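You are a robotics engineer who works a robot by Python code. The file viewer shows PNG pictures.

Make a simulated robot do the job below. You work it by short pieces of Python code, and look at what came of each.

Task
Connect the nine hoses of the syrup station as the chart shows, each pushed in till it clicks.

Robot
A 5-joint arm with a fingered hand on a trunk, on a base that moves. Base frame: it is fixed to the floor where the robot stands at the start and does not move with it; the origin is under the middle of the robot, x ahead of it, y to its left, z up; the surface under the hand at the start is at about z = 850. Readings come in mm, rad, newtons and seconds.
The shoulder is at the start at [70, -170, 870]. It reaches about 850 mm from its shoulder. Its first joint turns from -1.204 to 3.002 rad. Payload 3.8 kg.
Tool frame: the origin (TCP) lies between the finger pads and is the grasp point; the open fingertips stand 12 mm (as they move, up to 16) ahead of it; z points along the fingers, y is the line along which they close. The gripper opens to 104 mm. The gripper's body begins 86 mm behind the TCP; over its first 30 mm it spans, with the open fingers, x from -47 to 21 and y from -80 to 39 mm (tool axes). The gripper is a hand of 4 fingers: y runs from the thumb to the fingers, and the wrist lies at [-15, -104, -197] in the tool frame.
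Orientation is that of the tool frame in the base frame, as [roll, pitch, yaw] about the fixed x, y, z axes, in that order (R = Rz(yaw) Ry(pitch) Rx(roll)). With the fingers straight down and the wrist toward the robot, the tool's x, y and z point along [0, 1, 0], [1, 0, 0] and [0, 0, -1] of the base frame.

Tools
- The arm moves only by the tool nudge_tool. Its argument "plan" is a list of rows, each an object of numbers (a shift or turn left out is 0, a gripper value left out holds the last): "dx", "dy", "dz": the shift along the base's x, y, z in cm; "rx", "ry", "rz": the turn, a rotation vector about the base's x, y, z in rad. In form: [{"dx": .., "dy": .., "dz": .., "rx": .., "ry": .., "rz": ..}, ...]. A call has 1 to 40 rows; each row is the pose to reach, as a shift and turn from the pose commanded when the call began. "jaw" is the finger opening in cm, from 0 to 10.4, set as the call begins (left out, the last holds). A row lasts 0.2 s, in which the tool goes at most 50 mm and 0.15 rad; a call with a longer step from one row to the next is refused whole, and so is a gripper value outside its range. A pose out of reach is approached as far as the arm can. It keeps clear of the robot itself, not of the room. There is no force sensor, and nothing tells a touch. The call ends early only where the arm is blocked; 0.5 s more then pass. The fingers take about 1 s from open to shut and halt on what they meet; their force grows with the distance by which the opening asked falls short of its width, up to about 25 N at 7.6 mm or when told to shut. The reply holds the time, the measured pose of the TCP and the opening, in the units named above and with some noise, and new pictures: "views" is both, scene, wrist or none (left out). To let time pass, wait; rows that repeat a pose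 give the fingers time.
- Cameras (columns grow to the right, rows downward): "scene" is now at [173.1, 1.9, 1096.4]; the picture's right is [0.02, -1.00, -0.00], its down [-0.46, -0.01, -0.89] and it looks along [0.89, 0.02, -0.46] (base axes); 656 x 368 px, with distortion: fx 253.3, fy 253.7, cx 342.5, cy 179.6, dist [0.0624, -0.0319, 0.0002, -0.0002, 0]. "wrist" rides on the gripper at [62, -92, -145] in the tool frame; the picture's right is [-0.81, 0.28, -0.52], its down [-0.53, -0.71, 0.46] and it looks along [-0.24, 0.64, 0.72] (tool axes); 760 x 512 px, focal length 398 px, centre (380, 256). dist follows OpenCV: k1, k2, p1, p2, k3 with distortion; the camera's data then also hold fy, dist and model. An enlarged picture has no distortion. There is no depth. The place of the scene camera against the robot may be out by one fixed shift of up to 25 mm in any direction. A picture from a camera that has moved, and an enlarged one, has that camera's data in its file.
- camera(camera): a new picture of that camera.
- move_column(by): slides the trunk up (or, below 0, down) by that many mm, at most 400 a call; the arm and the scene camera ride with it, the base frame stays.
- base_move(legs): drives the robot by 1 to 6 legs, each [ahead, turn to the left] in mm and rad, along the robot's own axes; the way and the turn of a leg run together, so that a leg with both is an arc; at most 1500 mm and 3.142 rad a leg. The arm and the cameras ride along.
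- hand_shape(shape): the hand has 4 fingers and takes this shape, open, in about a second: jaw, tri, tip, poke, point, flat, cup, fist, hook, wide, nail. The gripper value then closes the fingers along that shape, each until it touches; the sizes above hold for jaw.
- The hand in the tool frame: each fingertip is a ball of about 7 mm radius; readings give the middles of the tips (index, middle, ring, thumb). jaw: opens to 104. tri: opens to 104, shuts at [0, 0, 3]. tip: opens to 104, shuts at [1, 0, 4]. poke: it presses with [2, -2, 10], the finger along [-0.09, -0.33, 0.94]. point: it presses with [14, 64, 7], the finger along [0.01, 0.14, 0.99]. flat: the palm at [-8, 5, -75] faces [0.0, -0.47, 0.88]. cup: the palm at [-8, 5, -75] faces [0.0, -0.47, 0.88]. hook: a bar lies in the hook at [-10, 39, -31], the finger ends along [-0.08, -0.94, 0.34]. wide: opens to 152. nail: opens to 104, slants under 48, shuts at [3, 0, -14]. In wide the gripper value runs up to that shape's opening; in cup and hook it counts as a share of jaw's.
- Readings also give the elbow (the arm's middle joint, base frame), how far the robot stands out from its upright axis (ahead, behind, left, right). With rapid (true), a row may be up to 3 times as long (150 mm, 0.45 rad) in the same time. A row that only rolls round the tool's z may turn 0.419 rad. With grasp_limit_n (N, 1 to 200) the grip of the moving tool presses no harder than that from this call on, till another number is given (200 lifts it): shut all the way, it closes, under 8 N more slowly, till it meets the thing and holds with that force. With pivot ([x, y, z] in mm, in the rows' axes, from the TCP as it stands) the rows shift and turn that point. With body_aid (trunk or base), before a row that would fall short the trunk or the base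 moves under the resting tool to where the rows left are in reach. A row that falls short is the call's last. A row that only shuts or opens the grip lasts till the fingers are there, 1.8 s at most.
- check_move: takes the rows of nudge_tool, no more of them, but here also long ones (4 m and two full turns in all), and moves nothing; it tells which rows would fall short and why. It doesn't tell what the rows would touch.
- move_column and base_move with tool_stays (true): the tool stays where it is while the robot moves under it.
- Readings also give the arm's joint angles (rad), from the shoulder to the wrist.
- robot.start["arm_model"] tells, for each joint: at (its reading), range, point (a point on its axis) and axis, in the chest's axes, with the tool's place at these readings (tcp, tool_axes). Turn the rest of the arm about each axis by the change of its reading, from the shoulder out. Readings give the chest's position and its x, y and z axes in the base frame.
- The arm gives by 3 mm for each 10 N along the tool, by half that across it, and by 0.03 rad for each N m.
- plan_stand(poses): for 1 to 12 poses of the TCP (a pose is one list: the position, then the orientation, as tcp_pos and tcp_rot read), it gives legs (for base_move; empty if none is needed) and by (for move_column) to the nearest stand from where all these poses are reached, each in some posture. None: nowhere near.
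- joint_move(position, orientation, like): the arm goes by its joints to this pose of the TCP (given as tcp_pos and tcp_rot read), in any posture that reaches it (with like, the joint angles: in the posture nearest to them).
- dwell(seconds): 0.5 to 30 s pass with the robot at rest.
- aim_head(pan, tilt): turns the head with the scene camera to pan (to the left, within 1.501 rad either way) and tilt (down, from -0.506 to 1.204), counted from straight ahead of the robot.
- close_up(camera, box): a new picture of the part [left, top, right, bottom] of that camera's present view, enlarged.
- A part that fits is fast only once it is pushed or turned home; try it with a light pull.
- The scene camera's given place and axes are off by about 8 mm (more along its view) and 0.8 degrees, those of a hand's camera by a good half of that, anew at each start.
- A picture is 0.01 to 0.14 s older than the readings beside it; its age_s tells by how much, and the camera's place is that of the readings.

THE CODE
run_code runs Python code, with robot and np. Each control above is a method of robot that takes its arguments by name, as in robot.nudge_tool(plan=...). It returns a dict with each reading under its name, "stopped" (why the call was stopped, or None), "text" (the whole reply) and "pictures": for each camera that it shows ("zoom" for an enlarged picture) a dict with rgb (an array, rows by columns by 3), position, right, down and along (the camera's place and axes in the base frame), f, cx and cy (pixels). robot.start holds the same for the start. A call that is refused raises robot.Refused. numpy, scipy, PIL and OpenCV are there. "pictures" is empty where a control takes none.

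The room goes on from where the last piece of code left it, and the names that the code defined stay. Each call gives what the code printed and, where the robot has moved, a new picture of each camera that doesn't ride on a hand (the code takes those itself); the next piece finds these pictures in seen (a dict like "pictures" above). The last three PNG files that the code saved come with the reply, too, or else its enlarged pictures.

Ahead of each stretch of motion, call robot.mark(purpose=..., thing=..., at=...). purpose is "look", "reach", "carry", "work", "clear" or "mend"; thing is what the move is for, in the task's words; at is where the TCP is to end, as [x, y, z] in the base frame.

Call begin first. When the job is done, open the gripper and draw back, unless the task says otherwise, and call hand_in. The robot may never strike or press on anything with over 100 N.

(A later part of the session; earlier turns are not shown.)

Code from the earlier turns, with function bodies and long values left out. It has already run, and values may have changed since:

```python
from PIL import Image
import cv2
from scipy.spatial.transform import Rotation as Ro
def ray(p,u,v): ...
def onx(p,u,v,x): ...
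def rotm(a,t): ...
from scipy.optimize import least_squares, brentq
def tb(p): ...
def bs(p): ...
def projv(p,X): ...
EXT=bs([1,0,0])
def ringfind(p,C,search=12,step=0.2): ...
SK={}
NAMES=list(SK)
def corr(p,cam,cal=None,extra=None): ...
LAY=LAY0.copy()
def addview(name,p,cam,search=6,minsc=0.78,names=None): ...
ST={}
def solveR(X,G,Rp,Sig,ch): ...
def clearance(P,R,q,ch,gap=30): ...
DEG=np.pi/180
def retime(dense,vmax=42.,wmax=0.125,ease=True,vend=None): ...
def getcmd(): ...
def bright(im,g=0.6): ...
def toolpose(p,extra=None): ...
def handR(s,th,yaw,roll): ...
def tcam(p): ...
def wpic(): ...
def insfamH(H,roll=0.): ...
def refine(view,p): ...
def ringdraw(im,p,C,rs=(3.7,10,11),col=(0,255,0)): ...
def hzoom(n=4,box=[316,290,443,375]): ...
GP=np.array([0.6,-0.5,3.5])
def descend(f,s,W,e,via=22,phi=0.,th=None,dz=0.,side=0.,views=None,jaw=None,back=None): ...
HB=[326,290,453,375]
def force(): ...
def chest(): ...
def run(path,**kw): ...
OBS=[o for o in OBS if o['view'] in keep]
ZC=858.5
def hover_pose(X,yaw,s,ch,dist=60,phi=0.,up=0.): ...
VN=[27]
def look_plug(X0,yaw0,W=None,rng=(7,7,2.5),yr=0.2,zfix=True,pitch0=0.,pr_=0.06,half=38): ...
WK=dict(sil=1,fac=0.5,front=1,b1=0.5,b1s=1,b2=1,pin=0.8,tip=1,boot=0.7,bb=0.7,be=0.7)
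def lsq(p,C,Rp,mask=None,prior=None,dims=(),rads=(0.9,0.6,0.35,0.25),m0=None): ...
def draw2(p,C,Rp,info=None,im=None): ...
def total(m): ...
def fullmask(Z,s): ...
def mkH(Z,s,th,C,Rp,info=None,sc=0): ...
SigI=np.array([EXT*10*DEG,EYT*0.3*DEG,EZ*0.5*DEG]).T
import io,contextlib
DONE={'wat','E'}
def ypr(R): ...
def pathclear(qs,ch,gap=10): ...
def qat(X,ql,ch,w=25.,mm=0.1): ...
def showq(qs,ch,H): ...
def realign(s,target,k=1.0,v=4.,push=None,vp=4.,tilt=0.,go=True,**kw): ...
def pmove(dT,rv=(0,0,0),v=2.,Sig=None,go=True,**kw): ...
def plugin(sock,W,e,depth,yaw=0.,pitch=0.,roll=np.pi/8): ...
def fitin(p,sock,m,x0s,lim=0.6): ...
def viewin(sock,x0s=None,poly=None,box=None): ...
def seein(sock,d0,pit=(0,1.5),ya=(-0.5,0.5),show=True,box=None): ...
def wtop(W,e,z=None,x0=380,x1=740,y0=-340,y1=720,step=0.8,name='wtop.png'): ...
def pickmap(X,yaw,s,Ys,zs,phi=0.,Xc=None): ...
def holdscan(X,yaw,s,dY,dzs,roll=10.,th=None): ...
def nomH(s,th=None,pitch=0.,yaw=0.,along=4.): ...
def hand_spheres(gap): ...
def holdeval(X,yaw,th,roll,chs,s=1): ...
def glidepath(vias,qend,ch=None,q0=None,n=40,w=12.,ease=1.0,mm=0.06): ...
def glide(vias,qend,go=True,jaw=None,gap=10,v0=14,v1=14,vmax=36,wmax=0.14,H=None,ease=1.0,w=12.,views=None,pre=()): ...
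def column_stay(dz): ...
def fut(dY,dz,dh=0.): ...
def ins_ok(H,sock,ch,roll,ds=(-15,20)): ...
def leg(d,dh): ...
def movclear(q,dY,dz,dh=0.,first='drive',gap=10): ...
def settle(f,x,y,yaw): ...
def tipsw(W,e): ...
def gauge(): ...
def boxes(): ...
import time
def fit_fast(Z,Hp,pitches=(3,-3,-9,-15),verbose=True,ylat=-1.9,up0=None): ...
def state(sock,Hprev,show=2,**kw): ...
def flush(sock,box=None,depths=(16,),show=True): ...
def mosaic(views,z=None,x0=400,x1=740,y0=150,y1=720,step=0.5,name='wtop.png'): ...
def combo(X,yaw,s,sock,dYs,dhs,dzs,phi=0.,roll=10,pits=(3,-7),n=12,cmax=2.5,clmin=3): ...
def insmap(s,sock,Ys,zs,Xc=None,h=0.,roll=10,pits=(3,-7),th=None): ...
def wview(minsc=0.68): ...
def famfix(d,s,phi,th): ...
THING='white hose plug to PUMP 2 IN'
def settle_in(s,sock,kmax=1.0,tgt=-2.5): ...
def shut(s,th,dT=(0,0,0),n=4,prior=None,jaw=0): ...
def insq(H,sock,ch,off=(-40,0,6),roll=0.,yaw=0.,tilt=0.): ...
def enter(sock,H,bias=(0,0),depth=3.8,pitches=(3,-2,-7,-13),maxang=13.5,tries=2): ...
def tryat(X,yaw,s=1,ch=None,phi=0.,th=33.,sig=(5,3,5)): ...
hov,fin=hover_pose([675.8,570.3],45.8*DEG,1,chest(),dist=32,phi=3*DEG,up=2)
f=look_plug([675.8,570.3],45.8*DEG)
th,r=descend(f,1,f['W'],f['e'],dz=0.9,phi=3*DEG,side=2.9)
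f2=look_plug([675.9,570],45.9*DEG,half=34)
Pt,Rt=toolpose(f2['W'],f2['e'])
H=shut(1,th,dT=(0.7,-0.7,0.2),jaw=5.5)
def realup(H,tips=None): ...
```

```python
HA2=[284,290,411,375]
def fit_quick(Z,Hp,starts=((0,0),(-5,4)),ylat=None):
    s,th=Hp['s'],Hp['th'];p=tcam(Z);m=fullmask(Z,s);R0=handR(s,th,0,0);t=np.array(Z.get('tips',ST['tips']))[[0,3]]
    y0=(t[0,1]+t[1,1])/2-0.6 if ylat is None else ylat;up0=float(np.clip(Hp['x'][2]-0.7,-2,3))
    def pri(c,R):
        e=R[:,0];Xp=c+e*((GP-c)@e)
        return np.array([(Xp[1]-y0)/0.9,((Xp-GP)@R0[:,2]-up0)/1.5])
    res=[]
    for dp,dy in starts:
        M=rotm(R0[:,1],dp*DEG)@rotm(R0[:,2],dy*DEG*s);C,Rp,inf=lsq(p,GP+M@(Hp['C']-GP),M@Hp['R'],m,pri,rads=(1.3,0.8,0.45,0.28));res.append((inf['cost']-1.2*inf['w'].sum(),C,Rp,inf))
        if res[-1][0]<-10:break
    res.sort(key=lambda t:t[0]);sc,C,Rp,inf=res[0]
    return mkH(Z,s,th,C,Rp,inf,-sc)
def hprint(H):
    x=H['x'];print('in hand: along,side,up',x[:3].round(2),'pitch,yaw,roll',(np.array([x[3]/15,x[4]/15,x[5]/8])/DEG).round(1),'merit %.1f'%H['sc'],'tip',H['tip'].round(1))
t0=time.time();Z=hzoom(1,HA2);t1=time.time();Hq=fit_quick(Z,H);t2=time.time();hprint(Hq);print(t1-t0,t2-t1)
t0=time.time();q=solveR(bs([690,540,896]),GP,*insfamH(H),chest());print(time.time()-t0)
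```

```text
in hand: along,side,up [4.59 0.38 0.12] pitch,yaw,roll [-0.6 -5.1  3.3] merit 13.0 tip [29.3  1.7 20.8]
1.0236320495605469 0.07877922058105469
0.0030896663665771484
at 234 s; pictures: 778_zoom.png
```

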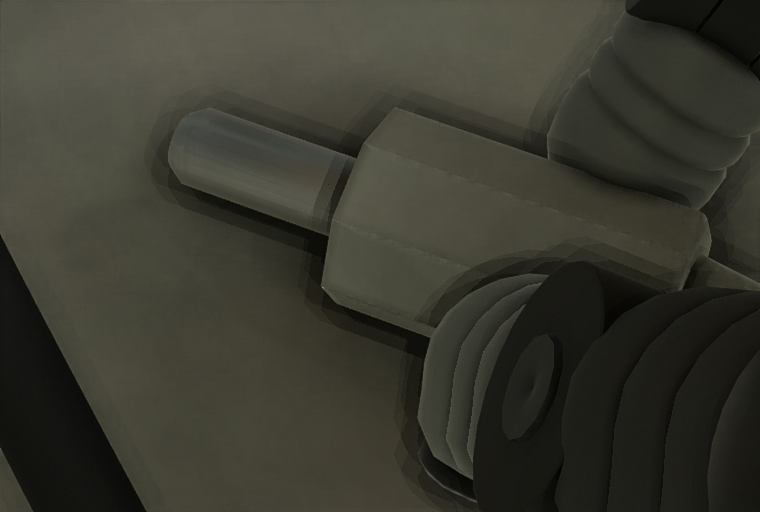

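```python
def near(sock,n=4):return sorted([k for k in NAMES if k not in DONE],key=lambda k:np.linalg.norm(SK[k]-SK[sock]))[:n]
def qstate(sock,Hprev,W=None,starts=((0,2),(-6,4),(-12,2),(3,6))):
    VN[0]+=1;name='W%d'%VN[0];Z=hzoom(1,HA2);W=W or wpic();Hn=fit_quick(Z,Hprev,starts)
    with contextlib.redirect_stdout(io.StringIO()):
        addview(name,W,'wrist',names=near(sock,5),search=4.5,minsc=0.68)
        if not any(o['view']==name and o['n']==sock for o in OBS):addview(name,Z,'wrist',names=[sock],search=3,minsc=0.6)
        e=refine(name,W)
    Pt,Rt=toolpose(W,e);rel=tb(Pt+Rt@Hn['tip']-SK[sock]);Pc,Rc=getcmd();ax=tb(Rt@Hn['e']);hprint(Hn)
    print('tip rel socket',rel.round(1),'yaw %.1f tilt %.1f'%(np.arcsin(ax[1])/DEG,np.arcsin(ax[2])/DEG),'tool-cmd',tb(Pt-Pc).round(1),'rings',[o['n'] for o in OBS if o['view']==name],'extra',e.round(1))
    return dict(W=W,Z=Z,H=Hn,e=e,rel=rel,P=Pt,R=Rt,yaw=np.arcsin(ax[1])/DEG,tilt=np.arcsin(ax[2])/DEG)
def sim(s,sock):return ringdraw(s['H']['im'].copy(),corr(s['Z'],'wrist',extra=s['e']),SK[sock])
def enter(sock,H,W=None,bias=(0,0),depth=4.0,maxang=13.5,tries=2,stf=None):
    stf=stf or qstate
    for i in range(tries):
        s=stf(sock,H,W);H=s['H'];W=None;ang=np.hypot(s['yaw'],s['tilt'])
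        if H['sc']<7 or np.abs(s['rel'][1:]).max()>12:
            print('no entry: fit doubtful');Image.fromarray(np.hstack([s['W']['rgb'],sim(s,sock)])).save('w.png');return s,False
        if ang>maxang or np.hypot(*s['rel'][1:])>5.5 or s['rel'][0]<-9:
            k=0 if ang<=maxang-3 else settle_in(s,sock,kmax=1-7/ang)
            if i<tries-1:W=realign(s,[-3.5,0,0],k=k,v=7,check=False,views='wrist')['pictures']['wrist'];continue
            if ang>maxang:
                print('no entry: too askew');Image.fromarray(np.hstack([s['W']['rgb'],sim(s,sock)])).save('w.png');return s,False
        robot.mark(purpose='work',thing='push '+THING.replace(' to ',' into '),at=[float(v) for v in ST['P']+20*EXT])
        realign(s,[-1.6,bias[0],bias[1]],k=0,push=depth,v=5,vp=3,check=False);gauge()
        Z=hzoom(1,HA2 if H['s']>0 else HB);Image.fromarray(np.hstack([sim(s,sock),bright(Z['rgb'])])).save('w.png')
        return s,True
end=insq(H,'P2I',chest(),off=(-5.5,1.0,1.0),roll=12,yaw=4)
_=glide([[676,558,872],[682,545,890]],end['q'],go=False,H=H,vmax=26,v0=14,v1=12)
robot.mark(purpose='carry',thing=THING,at=[float(v) for v in SK['P2I']-20*EXT])
r=glide([[676,558,872],[682,545,890]],end['q'],vmax=26,v0=14,v1=12,views='wrist');gauge()
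s,ok=enter('P2I',H,W=r['pictures']['wrist'],bias=(-0.2,0))
```

```text
rows 5 min clear (32.0, 'idxDIP', 'table') min margin 0.31
   [676. 565. 864.] [ 0.09  0.78  1.29 -1.35  2.37] [0.8  0.61 0.  ] [ 0.67 -0.74 -0.06]
   [678. 552. 880.] [ 0.19  0.76  1.24 -1.56  2.51] [ 0.93  0.37 -0.01] [ 0.45 -0.89 -0.09]
   [688. 540. 895.] [ 0.31  0.76  1.12 -1.69  2.65] [ 0.99  0.11 -0.  ] [ 0.2  -0.97 -0.12]
rows 5 min clear (32.0, 'idxDIP', 'table') min margin 0.31
t 235.9 tcp [688.2 537.4 898.3] err [-0.5  0.7 -0.8] [ 1. -0.  1.] gap 12.2 trunk+0 stopped: None
   push -0 N, side lean -0.3
tips [[1.9, 11.9, 3.5], [-0.2, -11.1, 1.8]] gap 12.2
in hand: along,side,up [ 4.44 -0.54 -0.35] pitch,yaw,roll [-5.1 -2.9 -1.8] merit 5.8 tip [30.   1.5 19.2]
tip rel socket [-4.8 -1.7  1.6] yaw 5.8 tilt 4.8 tool-cmd [ 0.7 -2.6 -1.1] rings ['P2I', 'P2O', 'P3I'] extra [-1.4 -0.9  0.8 -0.5 -0.8  0.7]
no entry: fit doubtful
at 236 s; pictures: scene, w.png
```

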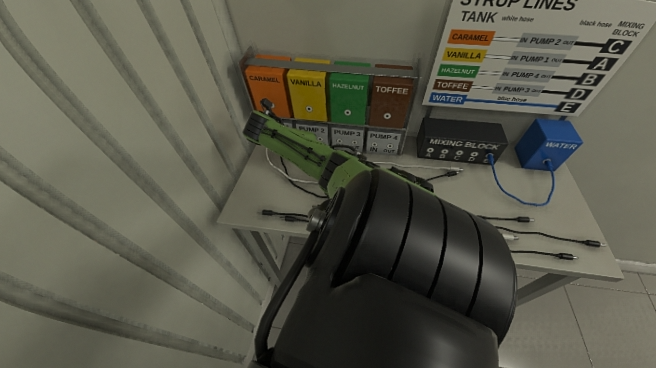

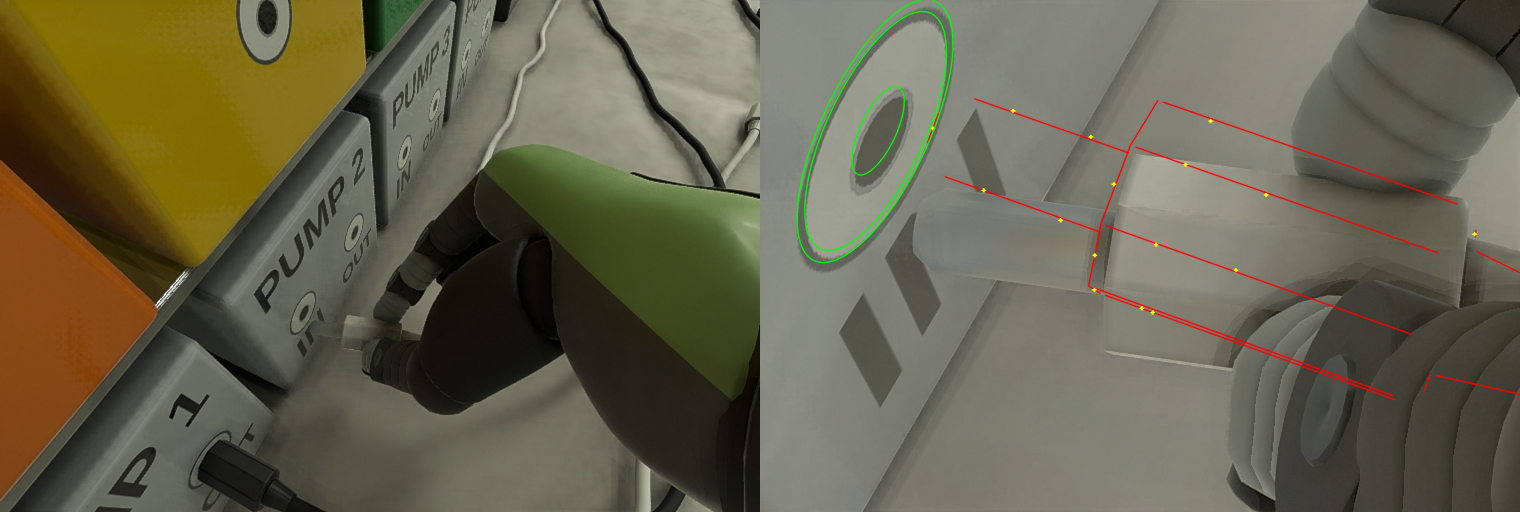

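```python
H2=fit_quick(s['Z'],H,starts=((0,13),(3,12),(0,16),(5,10),(-4,15)));hprint(H2)
s,ok=enter('P2I',H2,bias=(-0.2,0),tries=3,stf=lambda a,b,c:qstate(a,b,c,starts=((0,0),(0,3),(2,6),(-4,3))))
```

```text
in hand: along,side,up [ 3.96  0.3  -1.95] pitch,yaw,roll [-1.   8.5 -4.8] merit 10.4 tip [27.6 -5.1 21.9]
in hand: along,side,up [ 4.    0.24 -2.09] pitch,yaw,roll [-1.2  8.5 -4.7] merit 10.9 tip [27.6 -5.  22. ]
tip rel socket [-6.4  5.  -1.2] yaw 17.6 tilt 2.5 tool-cmd [ 0.8 -2.7 -1.1] rings ['P2I', 'P2O', 'P3I'] extra [-1.2 -0.9  0.1 -0.3 -1.2  0.8]
turn deg [ -0.    1.5 -10.5] roll 2.2 shift [ 2.9 -5.   1.2] clear (38.7, 'idxDIP', 'rack') q [ 0.46  0.74  0.93 -1.73  2.77] m 0.24
t 237.6 tcp [690.3 538.4 899.8] err [ 0.   0.5 -1.2] [ 2.  2. -2.] gap 12.2 trunk+0 stopped: None
   push 0 N, side lean -0.3
in hand: along,side,up [ 3.79  1.24 -0.69] pitch,yaw,roll [-2.6  9.3 -3.7] merit 7.3 tip [28.4 -6.4 20.1]
tip rel socket [-4.   0.5  2.5] yaw 7.7 tilt 2.8 tool-cmd [ 0.5 -3.2 -0.9] rings ['P2I', 'P2O', 'P3I', 'van'] extra [ 0.5  0.4  1.8  0.2 -0.7  0.6]
turn deg [0. 0. 0.] roll 0.6 shift [ 2.4 -0.7 -2.5] clear (32.1, 'idxDIP', 'rack') q [ 0.48  0.74  0.89 -1.69  2.76] m 0.24
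t 238.6 tcp [694.1 537.6 897.6] err [-4.2  0.5 -0.9] [-5.  6.  1.] gap 12.4 trunk+0 stopped: None
   push 11 N, side lean -0.2
tips [[1.0, 10.8, 3.2], [-0.2, -11.1, 1.8]] gap 12.4
at 239 s; pictures: scene, w.png
```

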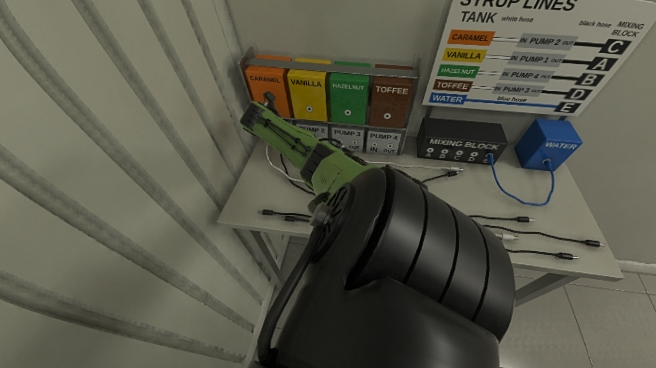

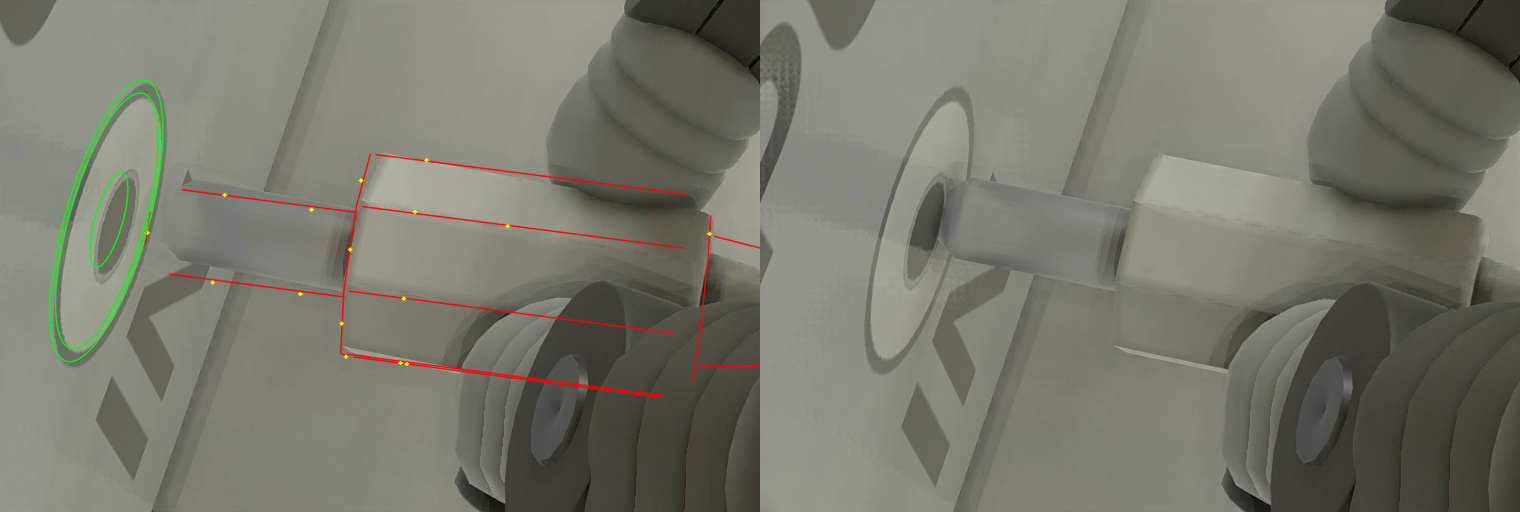

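```python
st=((0,0),(0,-3),(3,0),(-3,0),(0,3),(-3,-3),(3,-3),(-6,-2))
def fit_all(Z,Hp,starts,show=True):
    rs=[fit_quick(Z,Hp,starts=(x,)) for x in starts];rs.sort(key=lambda h:-h['sc'])
    h=fit_quick(Z,rs[0],starts=((0,0),));return h if h['sc']>rs[0]['sc'] else rs[0]
Z=hzoom(1,HA2);W=wpic();H3=fit_all(Z,H2,st);hprint(H3)
s=qstate('P2I',H3,W,starts=((0,0),));realup(s['H'])
Image.fromarray(sim(s,'P2I')).resize((1520,1024),Image.BICUBIC).save('w.png')
```

```text
in hand: along,side,up [ 3.58  0.66 -2.38] pitch,yaw,roll [-6.7  7.4 -2.4] merit 7.8 tip [28.4 -4.9 19.6]
in hand: along,side,up [ 3.54  0.49 -1.94] pitch,yaw,roll [-6.2  8.4 -4.6] merit 5.0 tip [28.5 -5.2 19.4]
tip rel socket [-0.  -0.1  1.6] yaw 6.1 tilt 5.8 tool-cmd [-3.2 -1.8  0.5] rings ['P2O', 'P3I', 'van'] extra [ 0.5 -1.3 -0.5 -0.4 -0.1  1.5]
tips rel. plug (along, side, up): index [ -4.8 -11.2   2.9] thumb [-3.2 10.8  3.3]
at 239 s; pictures: w.png
```

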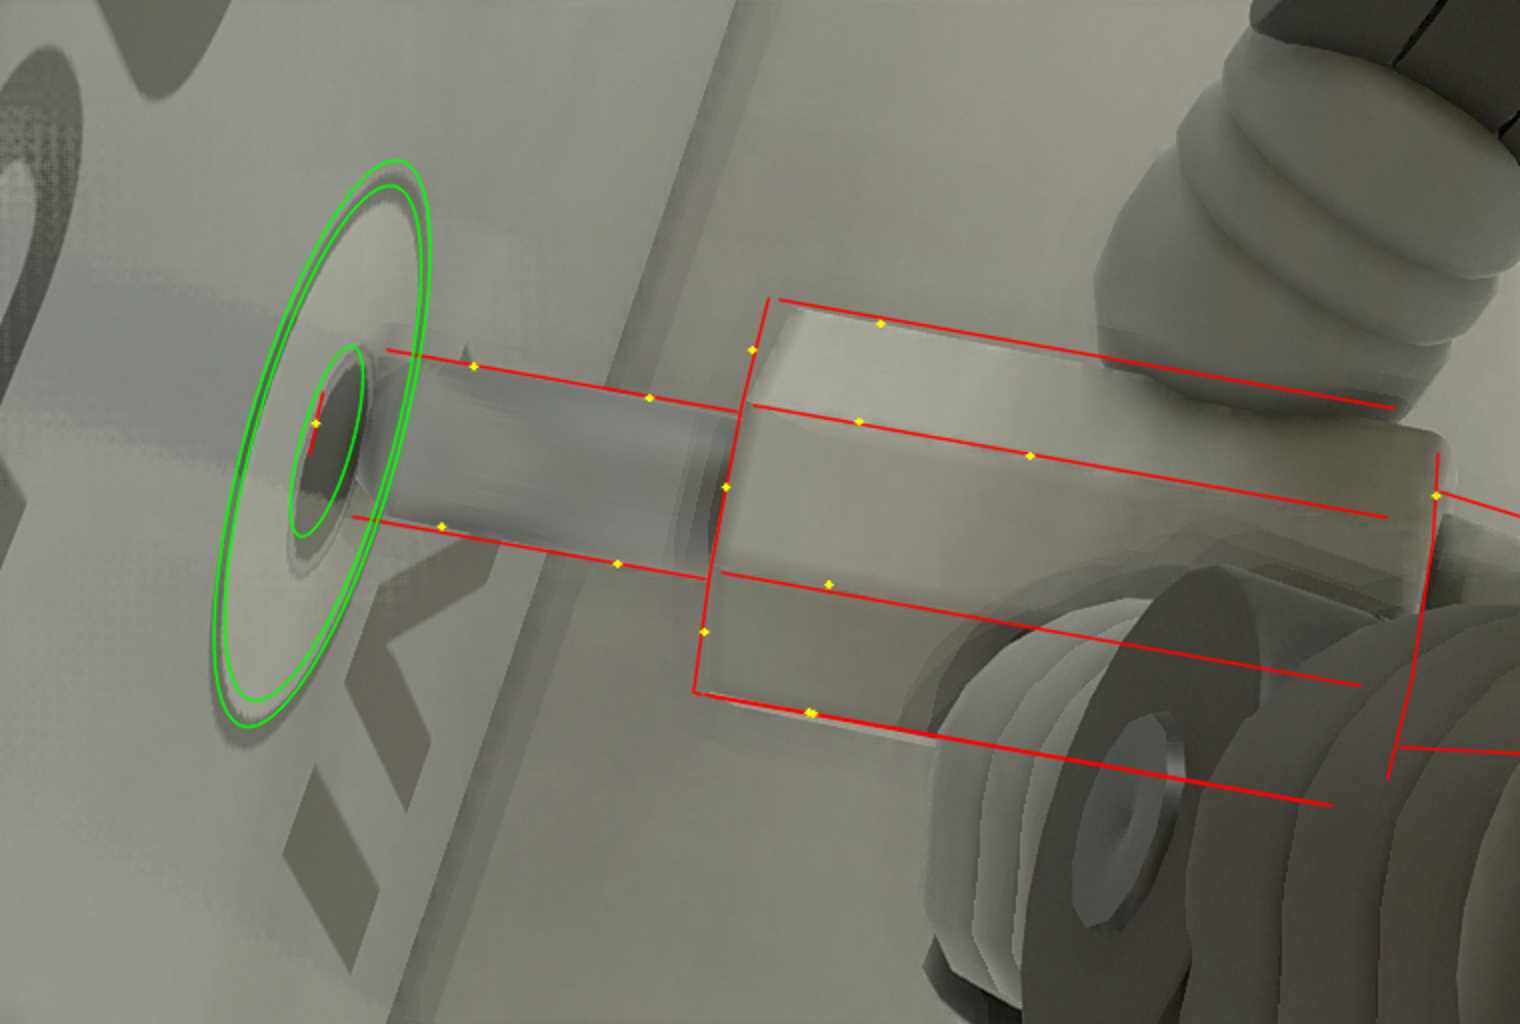

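```python
Z=s['Z'];im=Z['rgb'].astype(float);lo,hi=np.percentile(im[100:400,100:700].mean(2),[3,99.5])
en=np.clip((im-lo)/(hi-lo)*255,0,255).astype(np.uint8)
big=cv2.resize(en[100:420,80:560],None,fx=3,fy=3,interpolation=cv2.INTER_CUBIC)
for u in range(100,560,20):cv2.line(big,((u-80)*3+1,0),((u-80)*3+1,8),(255,0,0),1);cv2.putText(big,str(u),((u-80)*3-12,22),0,0.45,(255,255,0),1)
for v in range(120,420,20):cv2.line(big,(0,(v-100)*3+1),(8,(v-100)*3+1),(255,0,0),1);cv2.putText(big,str(v),(10,(v-100)*3+6),0,0.45,(255,255,0),1)
Image.fromarray(big).save('z.png')
print(WK)
```

```text
{'sil': 1, 'fac': 0.5, 'front': 1, 'b1': 0.5, 'b1s': 1, 'b2': 1, 'pin': 0.8, 'tip': 1, 'boot': 0.7, 'bb': 0.7, 'be': 0.7}
at 239 s; pictures: z.png
```

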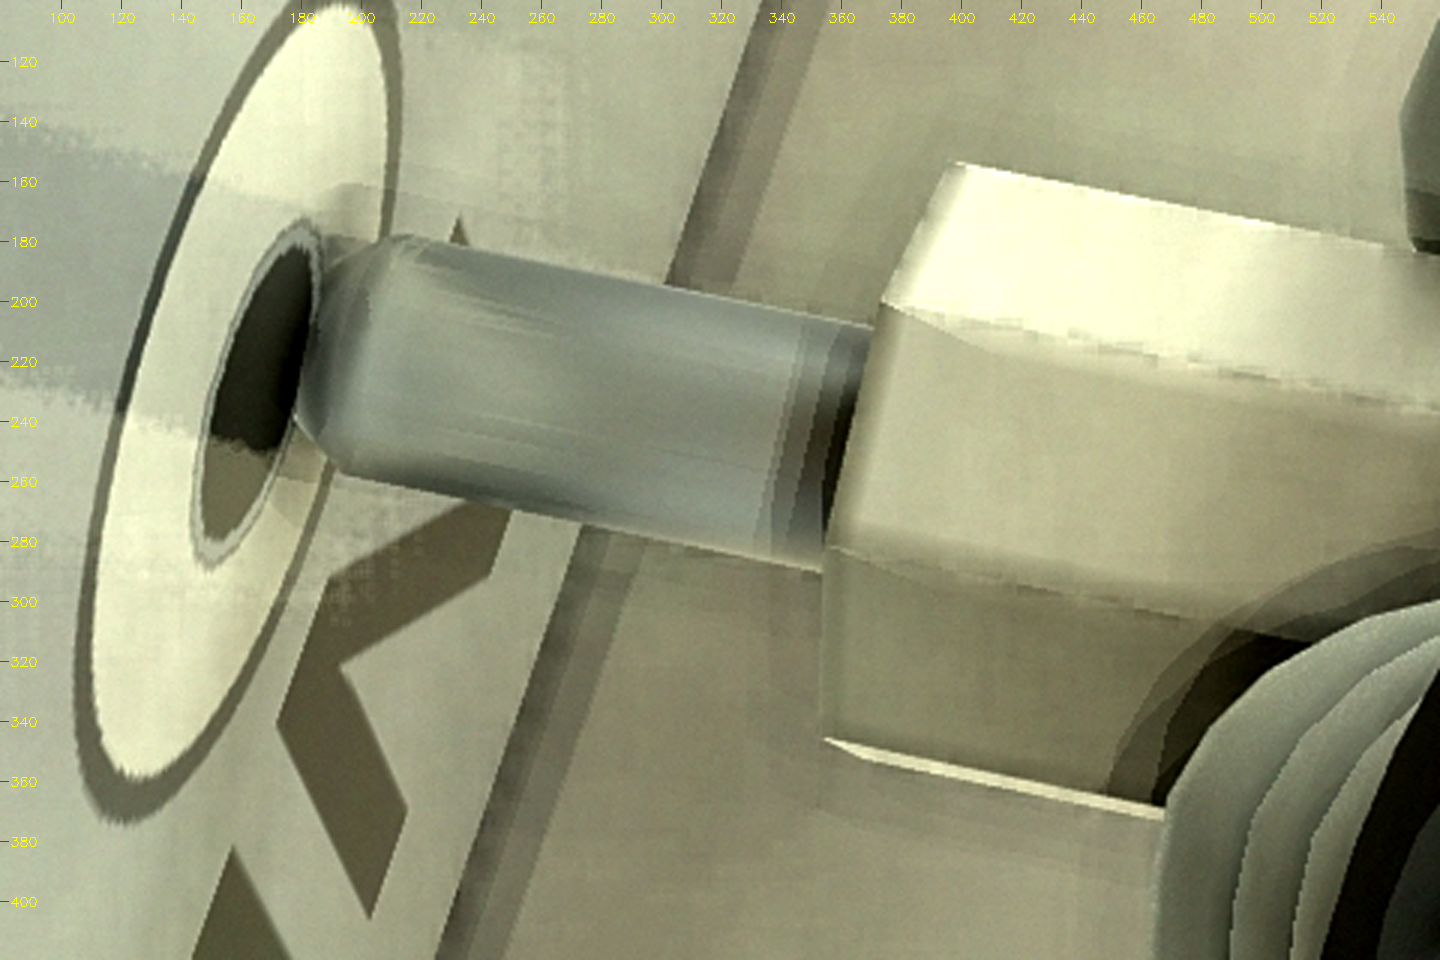

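```python
def fit_corners(Z,Hp,pts,lines=(),tipuv=None):
    p=tcam(Z);an=np.pi/8+np.arange(8)*np.pi/4;best=None
    for k0 in range(8):
      for sg in (1,-1):
        idx=[(k0+sg*i)%8 for i in range(len(pts))]
        def pose(x):return Hp['C']+x[:3],Ro.from_rotvec(x[3:]/15).as_matrix()@Hp['R']
        def res(x):
            C,R=pose(x);e,s_,u=R.T;V=8*(np.outer(np.cos(an),s_)+np.outer(np.sin(an),u))[idx]+C+13*e
            r=list((projv(p,V)-np.array(pts)).ravel())
            for (a,b,sgn) in lines:
                w=p['position']-C;t=np.cross(e,w);t/=np.linalg.norm(t);a=np.array(a,float);b=np.array(b,float);n=np.array([b[1]-a[1],a[0]-b[0]]);n/=np.linalg.norm(n)
                cand=[(projv(p,np.array([C+e*14+g*t*3.18,C+e*27+g*t*3.18]))-a)@n for g in (1,-1)];r+=list(min(cand,key=lambda c:abs(c).sum()))
            if tipuv is not None:r+=list((projv(p,C+29*e)-tipuv)*0.4)
            return np.concatenate([r,x*0.03])
        q=least_squares(res,np.zeros(6))
        if best is None or q.cost+0.05*np.abs(q.x).sum()<best[0]:best=(q.cost+0.05*np.abs(q.x).sum(),pose(q.x),q)
    C,R=best[1];print('rms px %.2f'%np.sqrt(2*best[2].cost/len(best[2].fun)));return mkH(Z,Hp['s'],Hp['th'],C,R,None,12)
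H4=fit_corners(Z,s['H'],[(398,153.5),(373.5,200),(355,281.5),(353.5,345.5),(368,352)],lines=[((215,178),(370,208),1),((194,258),(353,290),-1)],tipuv=(181,213));hprint(H4);realup(H4)
H5=fit_quick(Z,H4,starts=((0,0),));hprint(H5)
p=corr(Z,'wrist',extra=s['e']);uv,sc,X=ringfind(p,SK['P2I'],search=3);print(uv,sc,tb(X-SK['P2I']))
hole=np.array([166.8,231.5])
Xh=onx(p,*hole,LAY[1]) if False else None
def onface(p,uv,sock):
    o,d=ray(p,*uv);return o+d*((SK[sock]-o)@EXT)/(d@EXT)
Xh=onface(p,hole,'P2I');print('hole',tb(Xh-SK['P2I']).round(1),'tip on face rel hole',tb(onface(p,(181,213),'P2I')-Xh).round(1))
print('tip by fit rel socket',tb(s['P']+s['R']@H4['tip']-SK['P2I']).round(1),tb(s['R']@H4['e']).round(3),'ray',tb(ray(p,*hole)[1]).round(2))
Image.fromarray(np.hstack([H4['im'],H5['im']])).save('w.png')
```

```text
rms px 0.56
in hand: along,side,up [ 2.66  0.5  -2.62] pitch,yaw,roll [ 0.9  3.  -1.9] merit 12.0 tip [25.8 -2.5 22.8]
tips rel. plug (along, side, up): index [ -3.1 -11.7   3. ] thumb [-3.7 10.3  3.6]
in hand: along,side,up [ 3.34 -0.86 -4.82] pitch,yaw,roll [ 1.2  3.3 -2.7] merit 7.9 tip [25.2 -1.3 25.2]
[162.266 226.765] 0.4977898597717285 [ 0.   0.4 -0.4]
hole [ 0.   0.1 -2.1] tip on face rel hole [ 0.  -2.4 -2. ]
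tip by fit rel socket [-0.6 -1.9 -3.1] [ 0.999  0.037 -0.037] ray [ 0.26 -0.29 -0.92]
at 239 s; pictures: w.png
```

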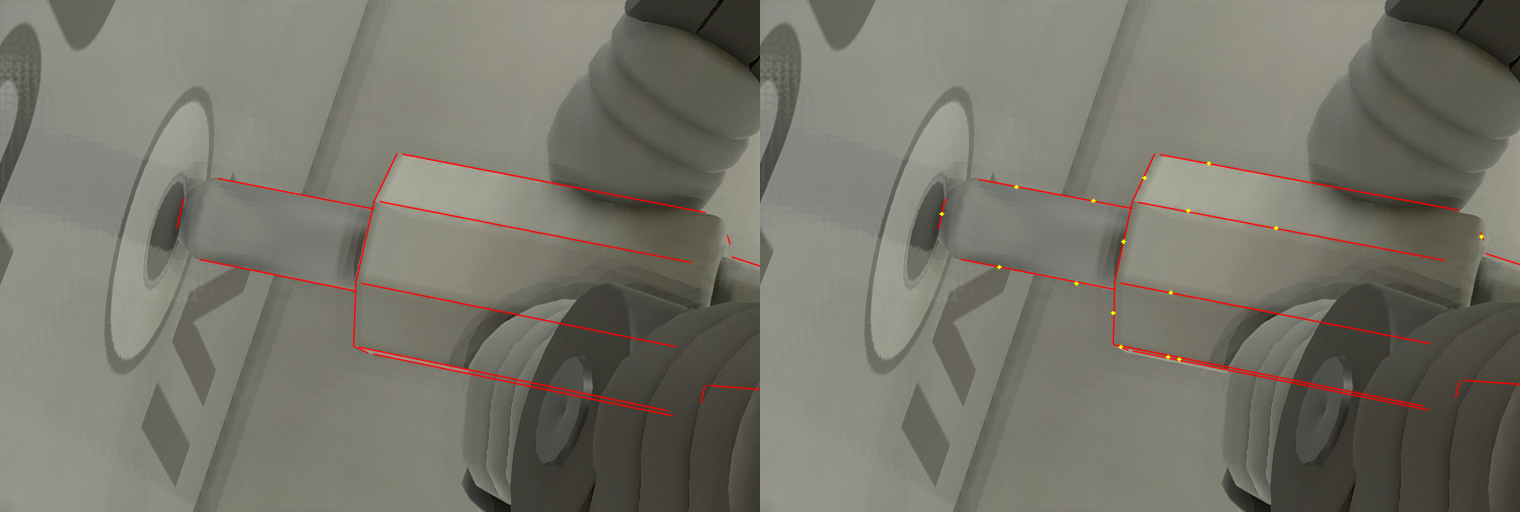

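```python
import inspect, types
names=[k for k,v in globals().items() if isinstance(v,types.FunctionType)]
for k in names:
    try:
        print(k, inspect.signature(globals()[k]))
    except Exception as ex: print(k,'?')
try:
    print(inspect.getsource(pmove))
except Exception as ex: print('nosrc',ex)
print(force(), ST.keys() if isinstance(ST,dict) else ST)
```

```text
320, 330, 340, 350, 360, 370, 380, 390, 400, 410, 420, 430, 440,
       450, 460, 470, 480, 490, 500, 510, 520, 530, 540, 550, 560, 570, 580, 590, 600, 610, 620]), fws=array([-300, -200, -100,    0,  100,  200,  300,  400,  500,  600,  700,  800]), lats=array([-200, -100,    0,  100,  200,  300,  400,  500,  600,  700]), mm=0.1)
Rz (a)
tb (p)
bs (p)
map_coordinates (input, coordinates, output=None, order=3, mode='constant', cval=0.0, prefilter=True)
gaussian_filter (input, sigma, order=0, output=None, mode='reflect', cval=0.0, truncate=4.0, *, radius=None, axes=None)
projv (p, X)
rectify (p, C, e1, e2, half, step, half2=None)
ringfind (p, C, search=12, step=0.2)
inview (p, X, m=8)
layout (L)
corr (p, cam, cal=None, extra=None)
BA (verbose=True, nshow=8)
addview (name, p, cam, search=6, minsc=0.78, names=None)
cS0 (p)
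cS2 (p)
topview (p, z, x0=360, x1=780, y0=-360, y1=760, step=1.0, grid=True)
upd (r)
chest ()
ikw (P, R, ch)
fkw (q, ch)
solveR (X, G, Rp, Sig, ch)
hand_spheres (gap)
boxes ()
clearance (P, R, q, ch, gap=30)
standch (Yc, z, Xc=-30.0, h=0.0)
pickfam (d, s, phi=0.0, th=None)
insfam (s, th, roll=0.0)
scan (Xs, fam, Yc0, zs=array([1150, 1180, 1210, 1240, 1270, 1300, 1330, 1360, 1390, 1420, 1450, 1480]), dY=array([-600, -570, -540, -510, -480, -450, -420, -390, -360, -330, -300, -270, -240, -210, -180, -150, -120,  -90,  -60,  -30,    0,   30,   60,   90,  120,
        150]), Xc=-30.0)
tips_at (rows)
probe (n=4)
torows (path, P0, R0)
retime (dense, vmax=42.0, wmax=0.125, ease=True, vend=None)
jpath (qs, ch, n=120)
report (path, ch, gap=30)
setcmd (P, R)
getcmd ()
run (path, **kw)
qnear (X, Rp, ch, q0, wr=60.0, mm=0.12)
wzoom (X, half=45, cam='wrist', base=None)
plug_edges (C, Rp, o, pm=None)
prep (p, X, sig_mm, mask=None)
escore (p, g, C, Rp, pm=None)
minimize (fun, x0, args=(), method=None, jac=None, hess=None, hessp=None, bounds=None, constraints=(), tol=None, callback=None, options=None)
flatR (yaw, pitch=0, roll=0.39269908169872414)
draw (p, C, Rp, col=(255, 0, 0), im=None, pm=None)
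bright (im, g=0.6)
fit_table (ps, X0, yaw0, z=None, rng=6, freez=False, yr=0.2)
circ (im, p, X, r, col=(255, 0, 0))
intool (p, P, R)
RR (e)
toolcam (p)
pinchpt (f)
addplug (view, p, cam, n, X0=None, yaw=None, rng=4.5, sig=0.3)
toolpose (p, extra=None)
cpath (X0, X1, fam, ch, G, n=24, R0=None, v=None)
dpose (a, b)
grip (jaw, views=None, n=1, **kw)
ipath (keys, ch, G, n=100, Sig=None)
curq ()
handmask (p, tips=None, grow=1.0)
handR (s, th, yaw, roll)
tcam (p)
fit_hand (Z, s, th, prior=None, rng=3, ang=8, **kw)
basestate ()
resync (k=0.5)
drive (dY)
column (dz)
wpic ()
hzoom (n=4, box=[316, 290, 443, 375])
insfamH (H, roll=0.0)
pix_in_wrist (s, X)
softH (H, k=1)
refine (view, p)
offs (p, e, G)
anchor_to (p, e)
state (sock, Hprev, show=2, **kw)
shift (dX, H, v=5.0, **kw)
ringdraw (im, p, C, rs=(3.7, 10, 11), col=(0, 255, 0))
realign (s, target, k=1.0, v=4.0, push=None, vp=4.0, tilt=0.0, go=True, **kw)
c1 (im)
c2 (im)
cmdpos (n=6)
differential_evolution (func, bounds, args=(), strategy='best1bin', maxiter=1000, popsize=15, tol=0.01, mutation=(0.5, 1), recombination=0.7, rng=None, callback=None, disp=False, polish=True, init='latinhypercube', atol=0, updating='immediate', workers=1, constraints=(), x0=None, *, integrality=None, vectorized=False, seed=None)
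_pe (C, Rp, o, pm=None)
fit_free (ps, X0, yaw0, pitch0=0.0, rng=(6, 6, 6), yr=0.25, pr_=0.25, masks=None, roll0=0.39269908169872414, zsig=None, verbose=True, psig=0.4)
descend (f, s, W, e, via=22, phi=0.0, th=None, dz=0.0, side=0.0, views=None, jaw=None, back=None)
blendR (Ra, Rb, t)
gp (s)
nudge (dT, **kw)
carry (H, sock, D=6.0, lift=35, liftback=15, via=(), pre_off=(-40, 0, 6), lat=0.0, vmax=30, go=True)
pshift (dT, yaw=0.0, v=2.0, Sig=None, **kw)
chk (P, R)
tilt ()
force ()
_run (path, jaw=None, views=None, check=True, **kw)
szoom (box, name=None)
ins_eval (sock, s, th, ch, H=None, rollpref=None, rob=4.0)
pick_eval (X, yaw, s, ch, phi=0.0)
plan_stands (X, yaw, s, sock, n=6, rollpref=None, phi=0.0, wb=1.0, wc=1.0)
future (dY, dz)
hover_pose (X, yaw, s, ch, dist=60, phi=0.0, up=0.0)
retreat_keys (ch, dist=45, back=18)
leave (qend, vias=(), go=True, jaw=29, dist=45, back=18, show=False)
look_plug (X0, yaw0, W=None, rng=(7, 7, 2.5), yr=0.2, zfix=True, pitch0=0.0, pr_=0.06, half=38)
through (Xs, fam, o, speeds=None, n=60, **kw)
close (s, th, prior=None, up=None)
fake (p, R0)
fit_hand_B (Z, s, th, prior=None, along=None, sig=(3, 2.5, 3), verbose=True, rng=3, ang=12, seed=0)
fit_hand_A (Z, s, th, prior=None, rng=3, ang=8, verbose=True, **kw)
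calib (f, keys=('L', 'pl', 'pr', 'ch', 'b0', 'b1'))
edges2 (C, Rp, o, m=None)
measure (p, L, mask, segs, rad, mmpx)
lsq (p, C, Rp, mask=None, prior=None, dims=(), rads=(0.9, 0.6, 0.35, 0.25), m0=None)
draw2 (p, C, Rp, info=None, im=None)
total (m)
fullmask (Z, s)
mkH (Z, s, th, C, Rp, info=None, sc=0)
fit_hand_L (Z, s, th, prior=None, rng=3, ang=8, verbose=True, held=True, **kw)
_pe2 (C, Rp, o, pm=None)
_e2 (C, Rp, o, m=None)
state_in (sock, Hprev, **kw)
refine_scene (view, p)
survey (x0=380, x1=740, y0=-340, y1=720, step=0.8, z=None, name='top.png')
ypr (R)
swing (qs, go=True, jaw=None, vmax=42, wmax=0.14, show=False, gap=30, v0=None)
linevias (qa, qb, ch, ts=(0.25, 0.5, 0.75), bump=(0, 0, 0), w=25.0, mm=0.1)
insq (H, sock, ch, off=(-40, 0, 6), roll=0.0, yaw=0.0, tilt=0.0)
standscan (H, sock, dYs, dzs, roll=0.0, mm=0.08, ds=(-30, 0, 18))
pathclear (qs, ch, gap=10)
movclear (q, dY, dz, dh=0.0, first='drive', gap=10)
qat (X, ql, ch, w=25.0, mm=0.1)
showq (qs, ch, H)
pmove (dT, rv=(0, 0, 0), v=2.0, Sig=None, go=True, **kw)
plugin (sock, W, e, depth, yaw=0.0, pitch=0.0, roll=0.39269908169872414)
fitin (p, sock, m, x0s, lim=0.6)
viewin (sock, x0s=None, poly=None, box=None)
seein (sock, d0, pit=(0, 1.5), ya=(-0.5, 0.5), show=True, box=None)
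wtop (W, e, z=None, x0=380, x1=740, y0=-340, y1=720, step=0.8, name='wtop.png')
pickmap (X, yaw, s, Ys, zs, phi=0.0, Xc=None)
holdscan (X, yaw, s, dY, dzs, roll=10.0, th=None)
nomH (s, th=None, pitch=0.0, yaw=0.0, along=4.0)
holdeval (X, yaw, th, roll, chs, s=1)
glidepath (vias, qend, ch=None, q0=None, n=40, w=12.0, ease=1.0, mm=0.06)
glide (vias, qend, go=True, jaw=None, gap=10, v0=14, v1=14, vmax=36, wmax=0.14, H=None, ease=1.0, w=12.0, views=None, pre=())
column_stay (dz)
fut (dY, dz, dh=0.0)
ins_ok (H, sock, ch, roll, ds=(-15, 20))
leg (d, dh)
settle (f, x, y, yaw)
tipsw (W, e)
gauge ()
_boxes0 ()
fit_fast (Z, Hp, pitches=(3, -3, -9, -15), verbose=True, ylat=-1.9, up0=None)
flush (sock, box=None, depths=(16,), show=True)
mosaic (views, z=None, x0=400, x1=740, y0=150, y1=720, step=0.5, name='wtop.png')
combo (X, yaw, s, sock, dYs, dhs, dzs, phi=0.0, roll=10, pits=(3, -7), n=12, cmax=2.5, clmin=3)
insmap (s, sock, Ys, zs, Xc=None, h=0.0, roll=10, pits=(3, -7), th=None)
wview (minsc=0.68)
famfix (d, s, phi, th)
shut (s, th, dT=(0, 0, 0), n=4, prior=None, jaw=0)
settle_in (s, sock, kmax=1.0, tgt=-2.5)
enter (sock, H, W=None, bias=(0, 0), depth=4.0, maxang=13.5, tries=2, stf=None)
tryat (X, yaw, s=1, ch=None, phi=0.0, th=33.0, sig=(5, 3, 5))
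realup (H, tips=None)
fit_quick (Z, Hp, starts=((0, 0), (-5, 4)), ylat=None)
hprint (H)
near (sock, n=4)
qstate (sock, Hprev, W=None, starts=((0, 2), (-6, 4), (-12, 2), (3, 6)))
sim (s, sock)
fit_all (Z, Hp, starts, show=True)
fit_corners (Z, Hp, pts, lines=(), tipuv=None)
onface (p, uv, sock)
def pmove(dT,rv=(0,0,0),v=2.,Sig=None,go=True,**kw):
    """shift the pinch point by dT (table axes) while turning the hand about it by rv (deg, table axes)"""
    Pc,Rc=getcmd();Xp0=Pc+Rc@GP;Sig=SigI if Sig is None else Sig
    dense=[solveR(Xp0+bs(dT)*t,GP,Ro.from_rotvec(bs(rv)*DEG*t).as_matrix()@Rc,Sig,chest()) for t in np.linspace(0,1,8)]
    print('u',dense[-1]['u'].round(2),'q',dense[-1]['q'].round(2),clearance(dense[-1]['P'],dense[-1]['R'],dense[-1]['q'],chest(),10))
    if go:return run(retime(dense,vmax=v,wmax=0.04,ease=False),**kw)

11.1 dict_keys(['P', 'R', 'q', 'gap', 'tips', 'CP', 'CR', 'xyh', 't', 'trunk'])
at 239 s; pictures: none, as the robot has not moved
```

```python
Z=hzoom(4,HA2);W=wpic()
def enh(im,lo=None,hi=None):
    g=im.astype(np.float32);l=np.percentile(g,2) if lo is None else lo;h=np.percentile(g,99) if hi is None else hi
    return np.clip((g-l)/(h-l)*255,0,255).astype(np.uint8)
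Image.fromarray(np.hstack([W['rgb'],draw2(tcam(Z),H4['C'],H4['R'],None,im=enh(Z['rgb']))])).save('w.png')
Image.fromarray(enh(Z['rgb'])).save('z.png');hprint(H4);gauge()
```

```text
in hand: along,side,up [ 2.66  0.5  -2.62] pitch,yaw,roll [ 0.9  3.  -1.9] merit 12.0 tip [25.8 -2.5 22.8]
tips [[1.0, 10.8, 3.2], [-0.2, -11.1, 1.8]] gap 12.4
at 239 s; pictures: w.png, z.png
```

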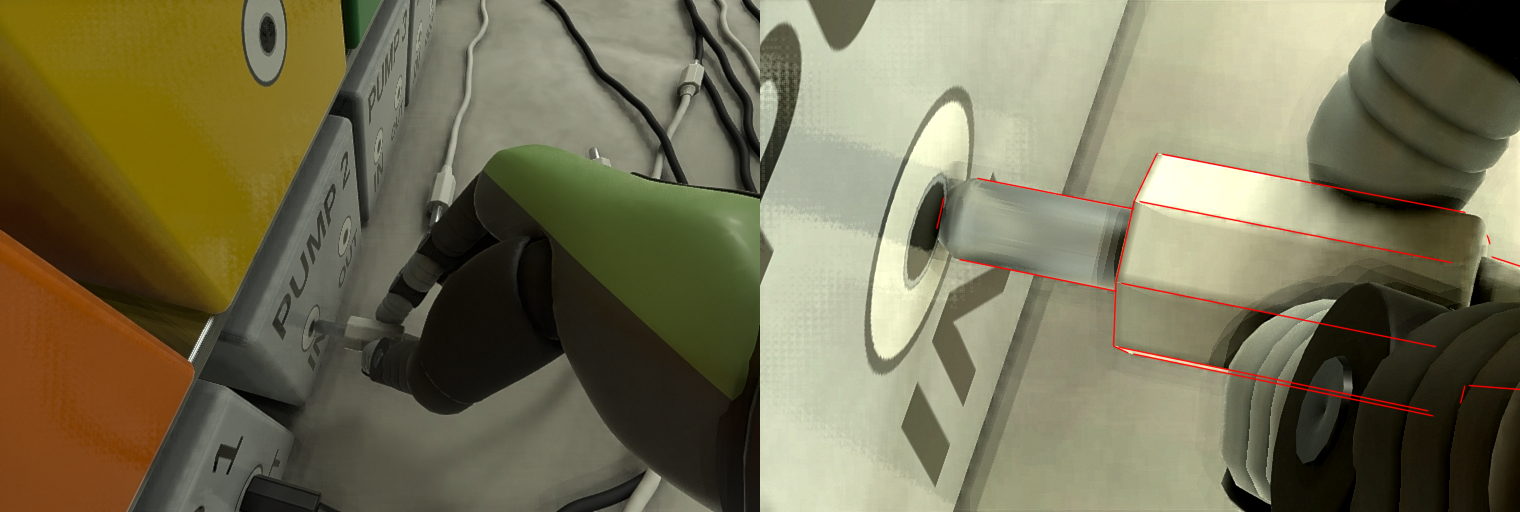

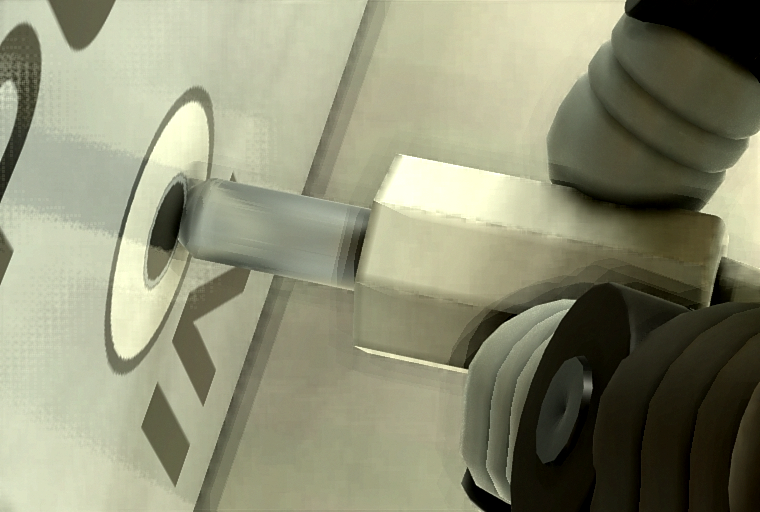

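```python
def ppath(keys,Sig=None,v=2.,G=None):
    """keys: list of (dT, rv_deg[, v]) relative to the present command; pinch point path"""
    G=GP if G is None else G
    Pc,Rc=getcmd();X0=Pc+Rc@G;Sig=SigI if Sig is None else Sig;prev=(np.zeros(3),np.zeros(3));path=[]
    for k in keys:
        dT=np.array(k[0],float);rv=np.array(k[1],float);vv=k[2] if len(k)>2 else v
        dense=[solveR(X0+bs(prev[0]+(dT-prev[0])*t),G,Ro.from_rotvec(bs(prev[1]+(rv-prev[1])*t)*DEG).as_matrix()@Rc,Sig,chest()) for t in np.linspace(0,1,8)]
        path+=retime(dense,vmax=vv,wmax=0.05,ease=False);prev=(dT,rv)
    print('rows',len(path),'u',dense[-1]['u'].round(2),'q',dense[-1]['q'].round(2),min(clearance(p_['P'],p_['R'],p_['q'],chest(),10) for p_ in path))
    return path
robot.mark(purpose='mend',thing=THING,at=[float(v) for v in ST['P']])
path=ppath([((-5.5,0.8,0.6),(0,0,0),3),((-5.5,2.2,1.8),(0,0,0),3),((0.5,2.2,1.8),(0,0,0),2.5)],G=H4['tip'])
r=run(path);gauge()
Z=hzoom(1,HA2);Image.fromarray(enh(Z['rgb'])).save('z.png')
```

```text
rows 6 u [0.03 0.   0.  ] q [ 0.49  0.74  0.88 -1.69  2.75] (31.6, 'idxDIP', 'rack')
t 240.1 tcp [693.7 539.9 899.4] err [-5.1  0.6 -0.9] [-3.  4.  0.] gap 12.1 trunk+0 stopped: None
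   push 11 N, side lean -0.2
tips [[1.0, 10.8, 3.2], [1.2, -12.0, 1.8]] gap 12.1
at 240 s; pictures: scene, z.png
```

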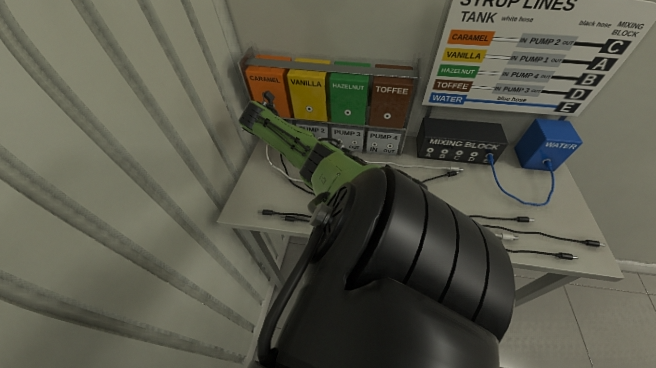

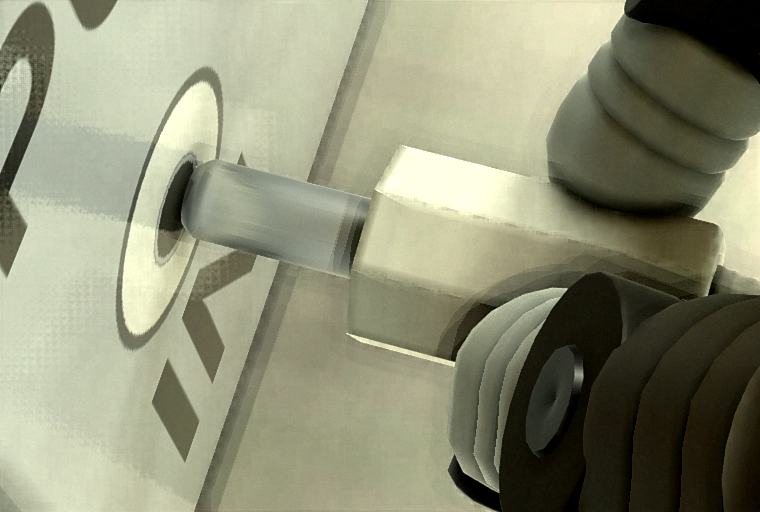

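```python
robot.mark(purpose='mend',thing=THING,at=[float(v) for v in ST['P']-3*EXT])
path=ppath([((-8,0,0),(0,0,0),3)],G=H4['tip'])
r=run(path);gauge()
s=qstate('P2I',H4,starts=((0,0),(0,-3),(0,3),(-3,0)))
Image.fromarray(np.hstack([sim(s,'P2I'),enh(s['Z']['rgb'])])).save('z.png')
```

```text
rows 3 u [-0.05 -0.   -0.  ] q [ 0.47  0.74  0.93 -1.72  2.76] (34.3, 'idxDIP', 'rack')
t 241.1 tcp [691.2 538.7 899.8] err [ 0.4 -0.7 -0.5] [ 2. -0. -1.] gap 8.8 trunk+0 stopped: None
   push 2 N, side lean 0.0
tips [[2.2, 4.9, 1.4], [2.7, -3.9, 0.7]] gap 8.8
in hand: along,side,up [ 3.66  0.18 -1.73] pitch,yaw,roll [-5.9  9.3 -5.1] merit 2.0 tip [28.6 -5.3 19.4]
tip rel socket [-4.3  2.3  3.5] yaw 6.8 tilt 6.1 tool-cmd [ 0.  -1.7  0.3] rings ['P2I', 'P2O', 'P3I', 'van'] extra [ 2.1 -0.3 -1.3 -0.5 -1.1  0.8]
at 241 s; pictures: scene, z.png
```

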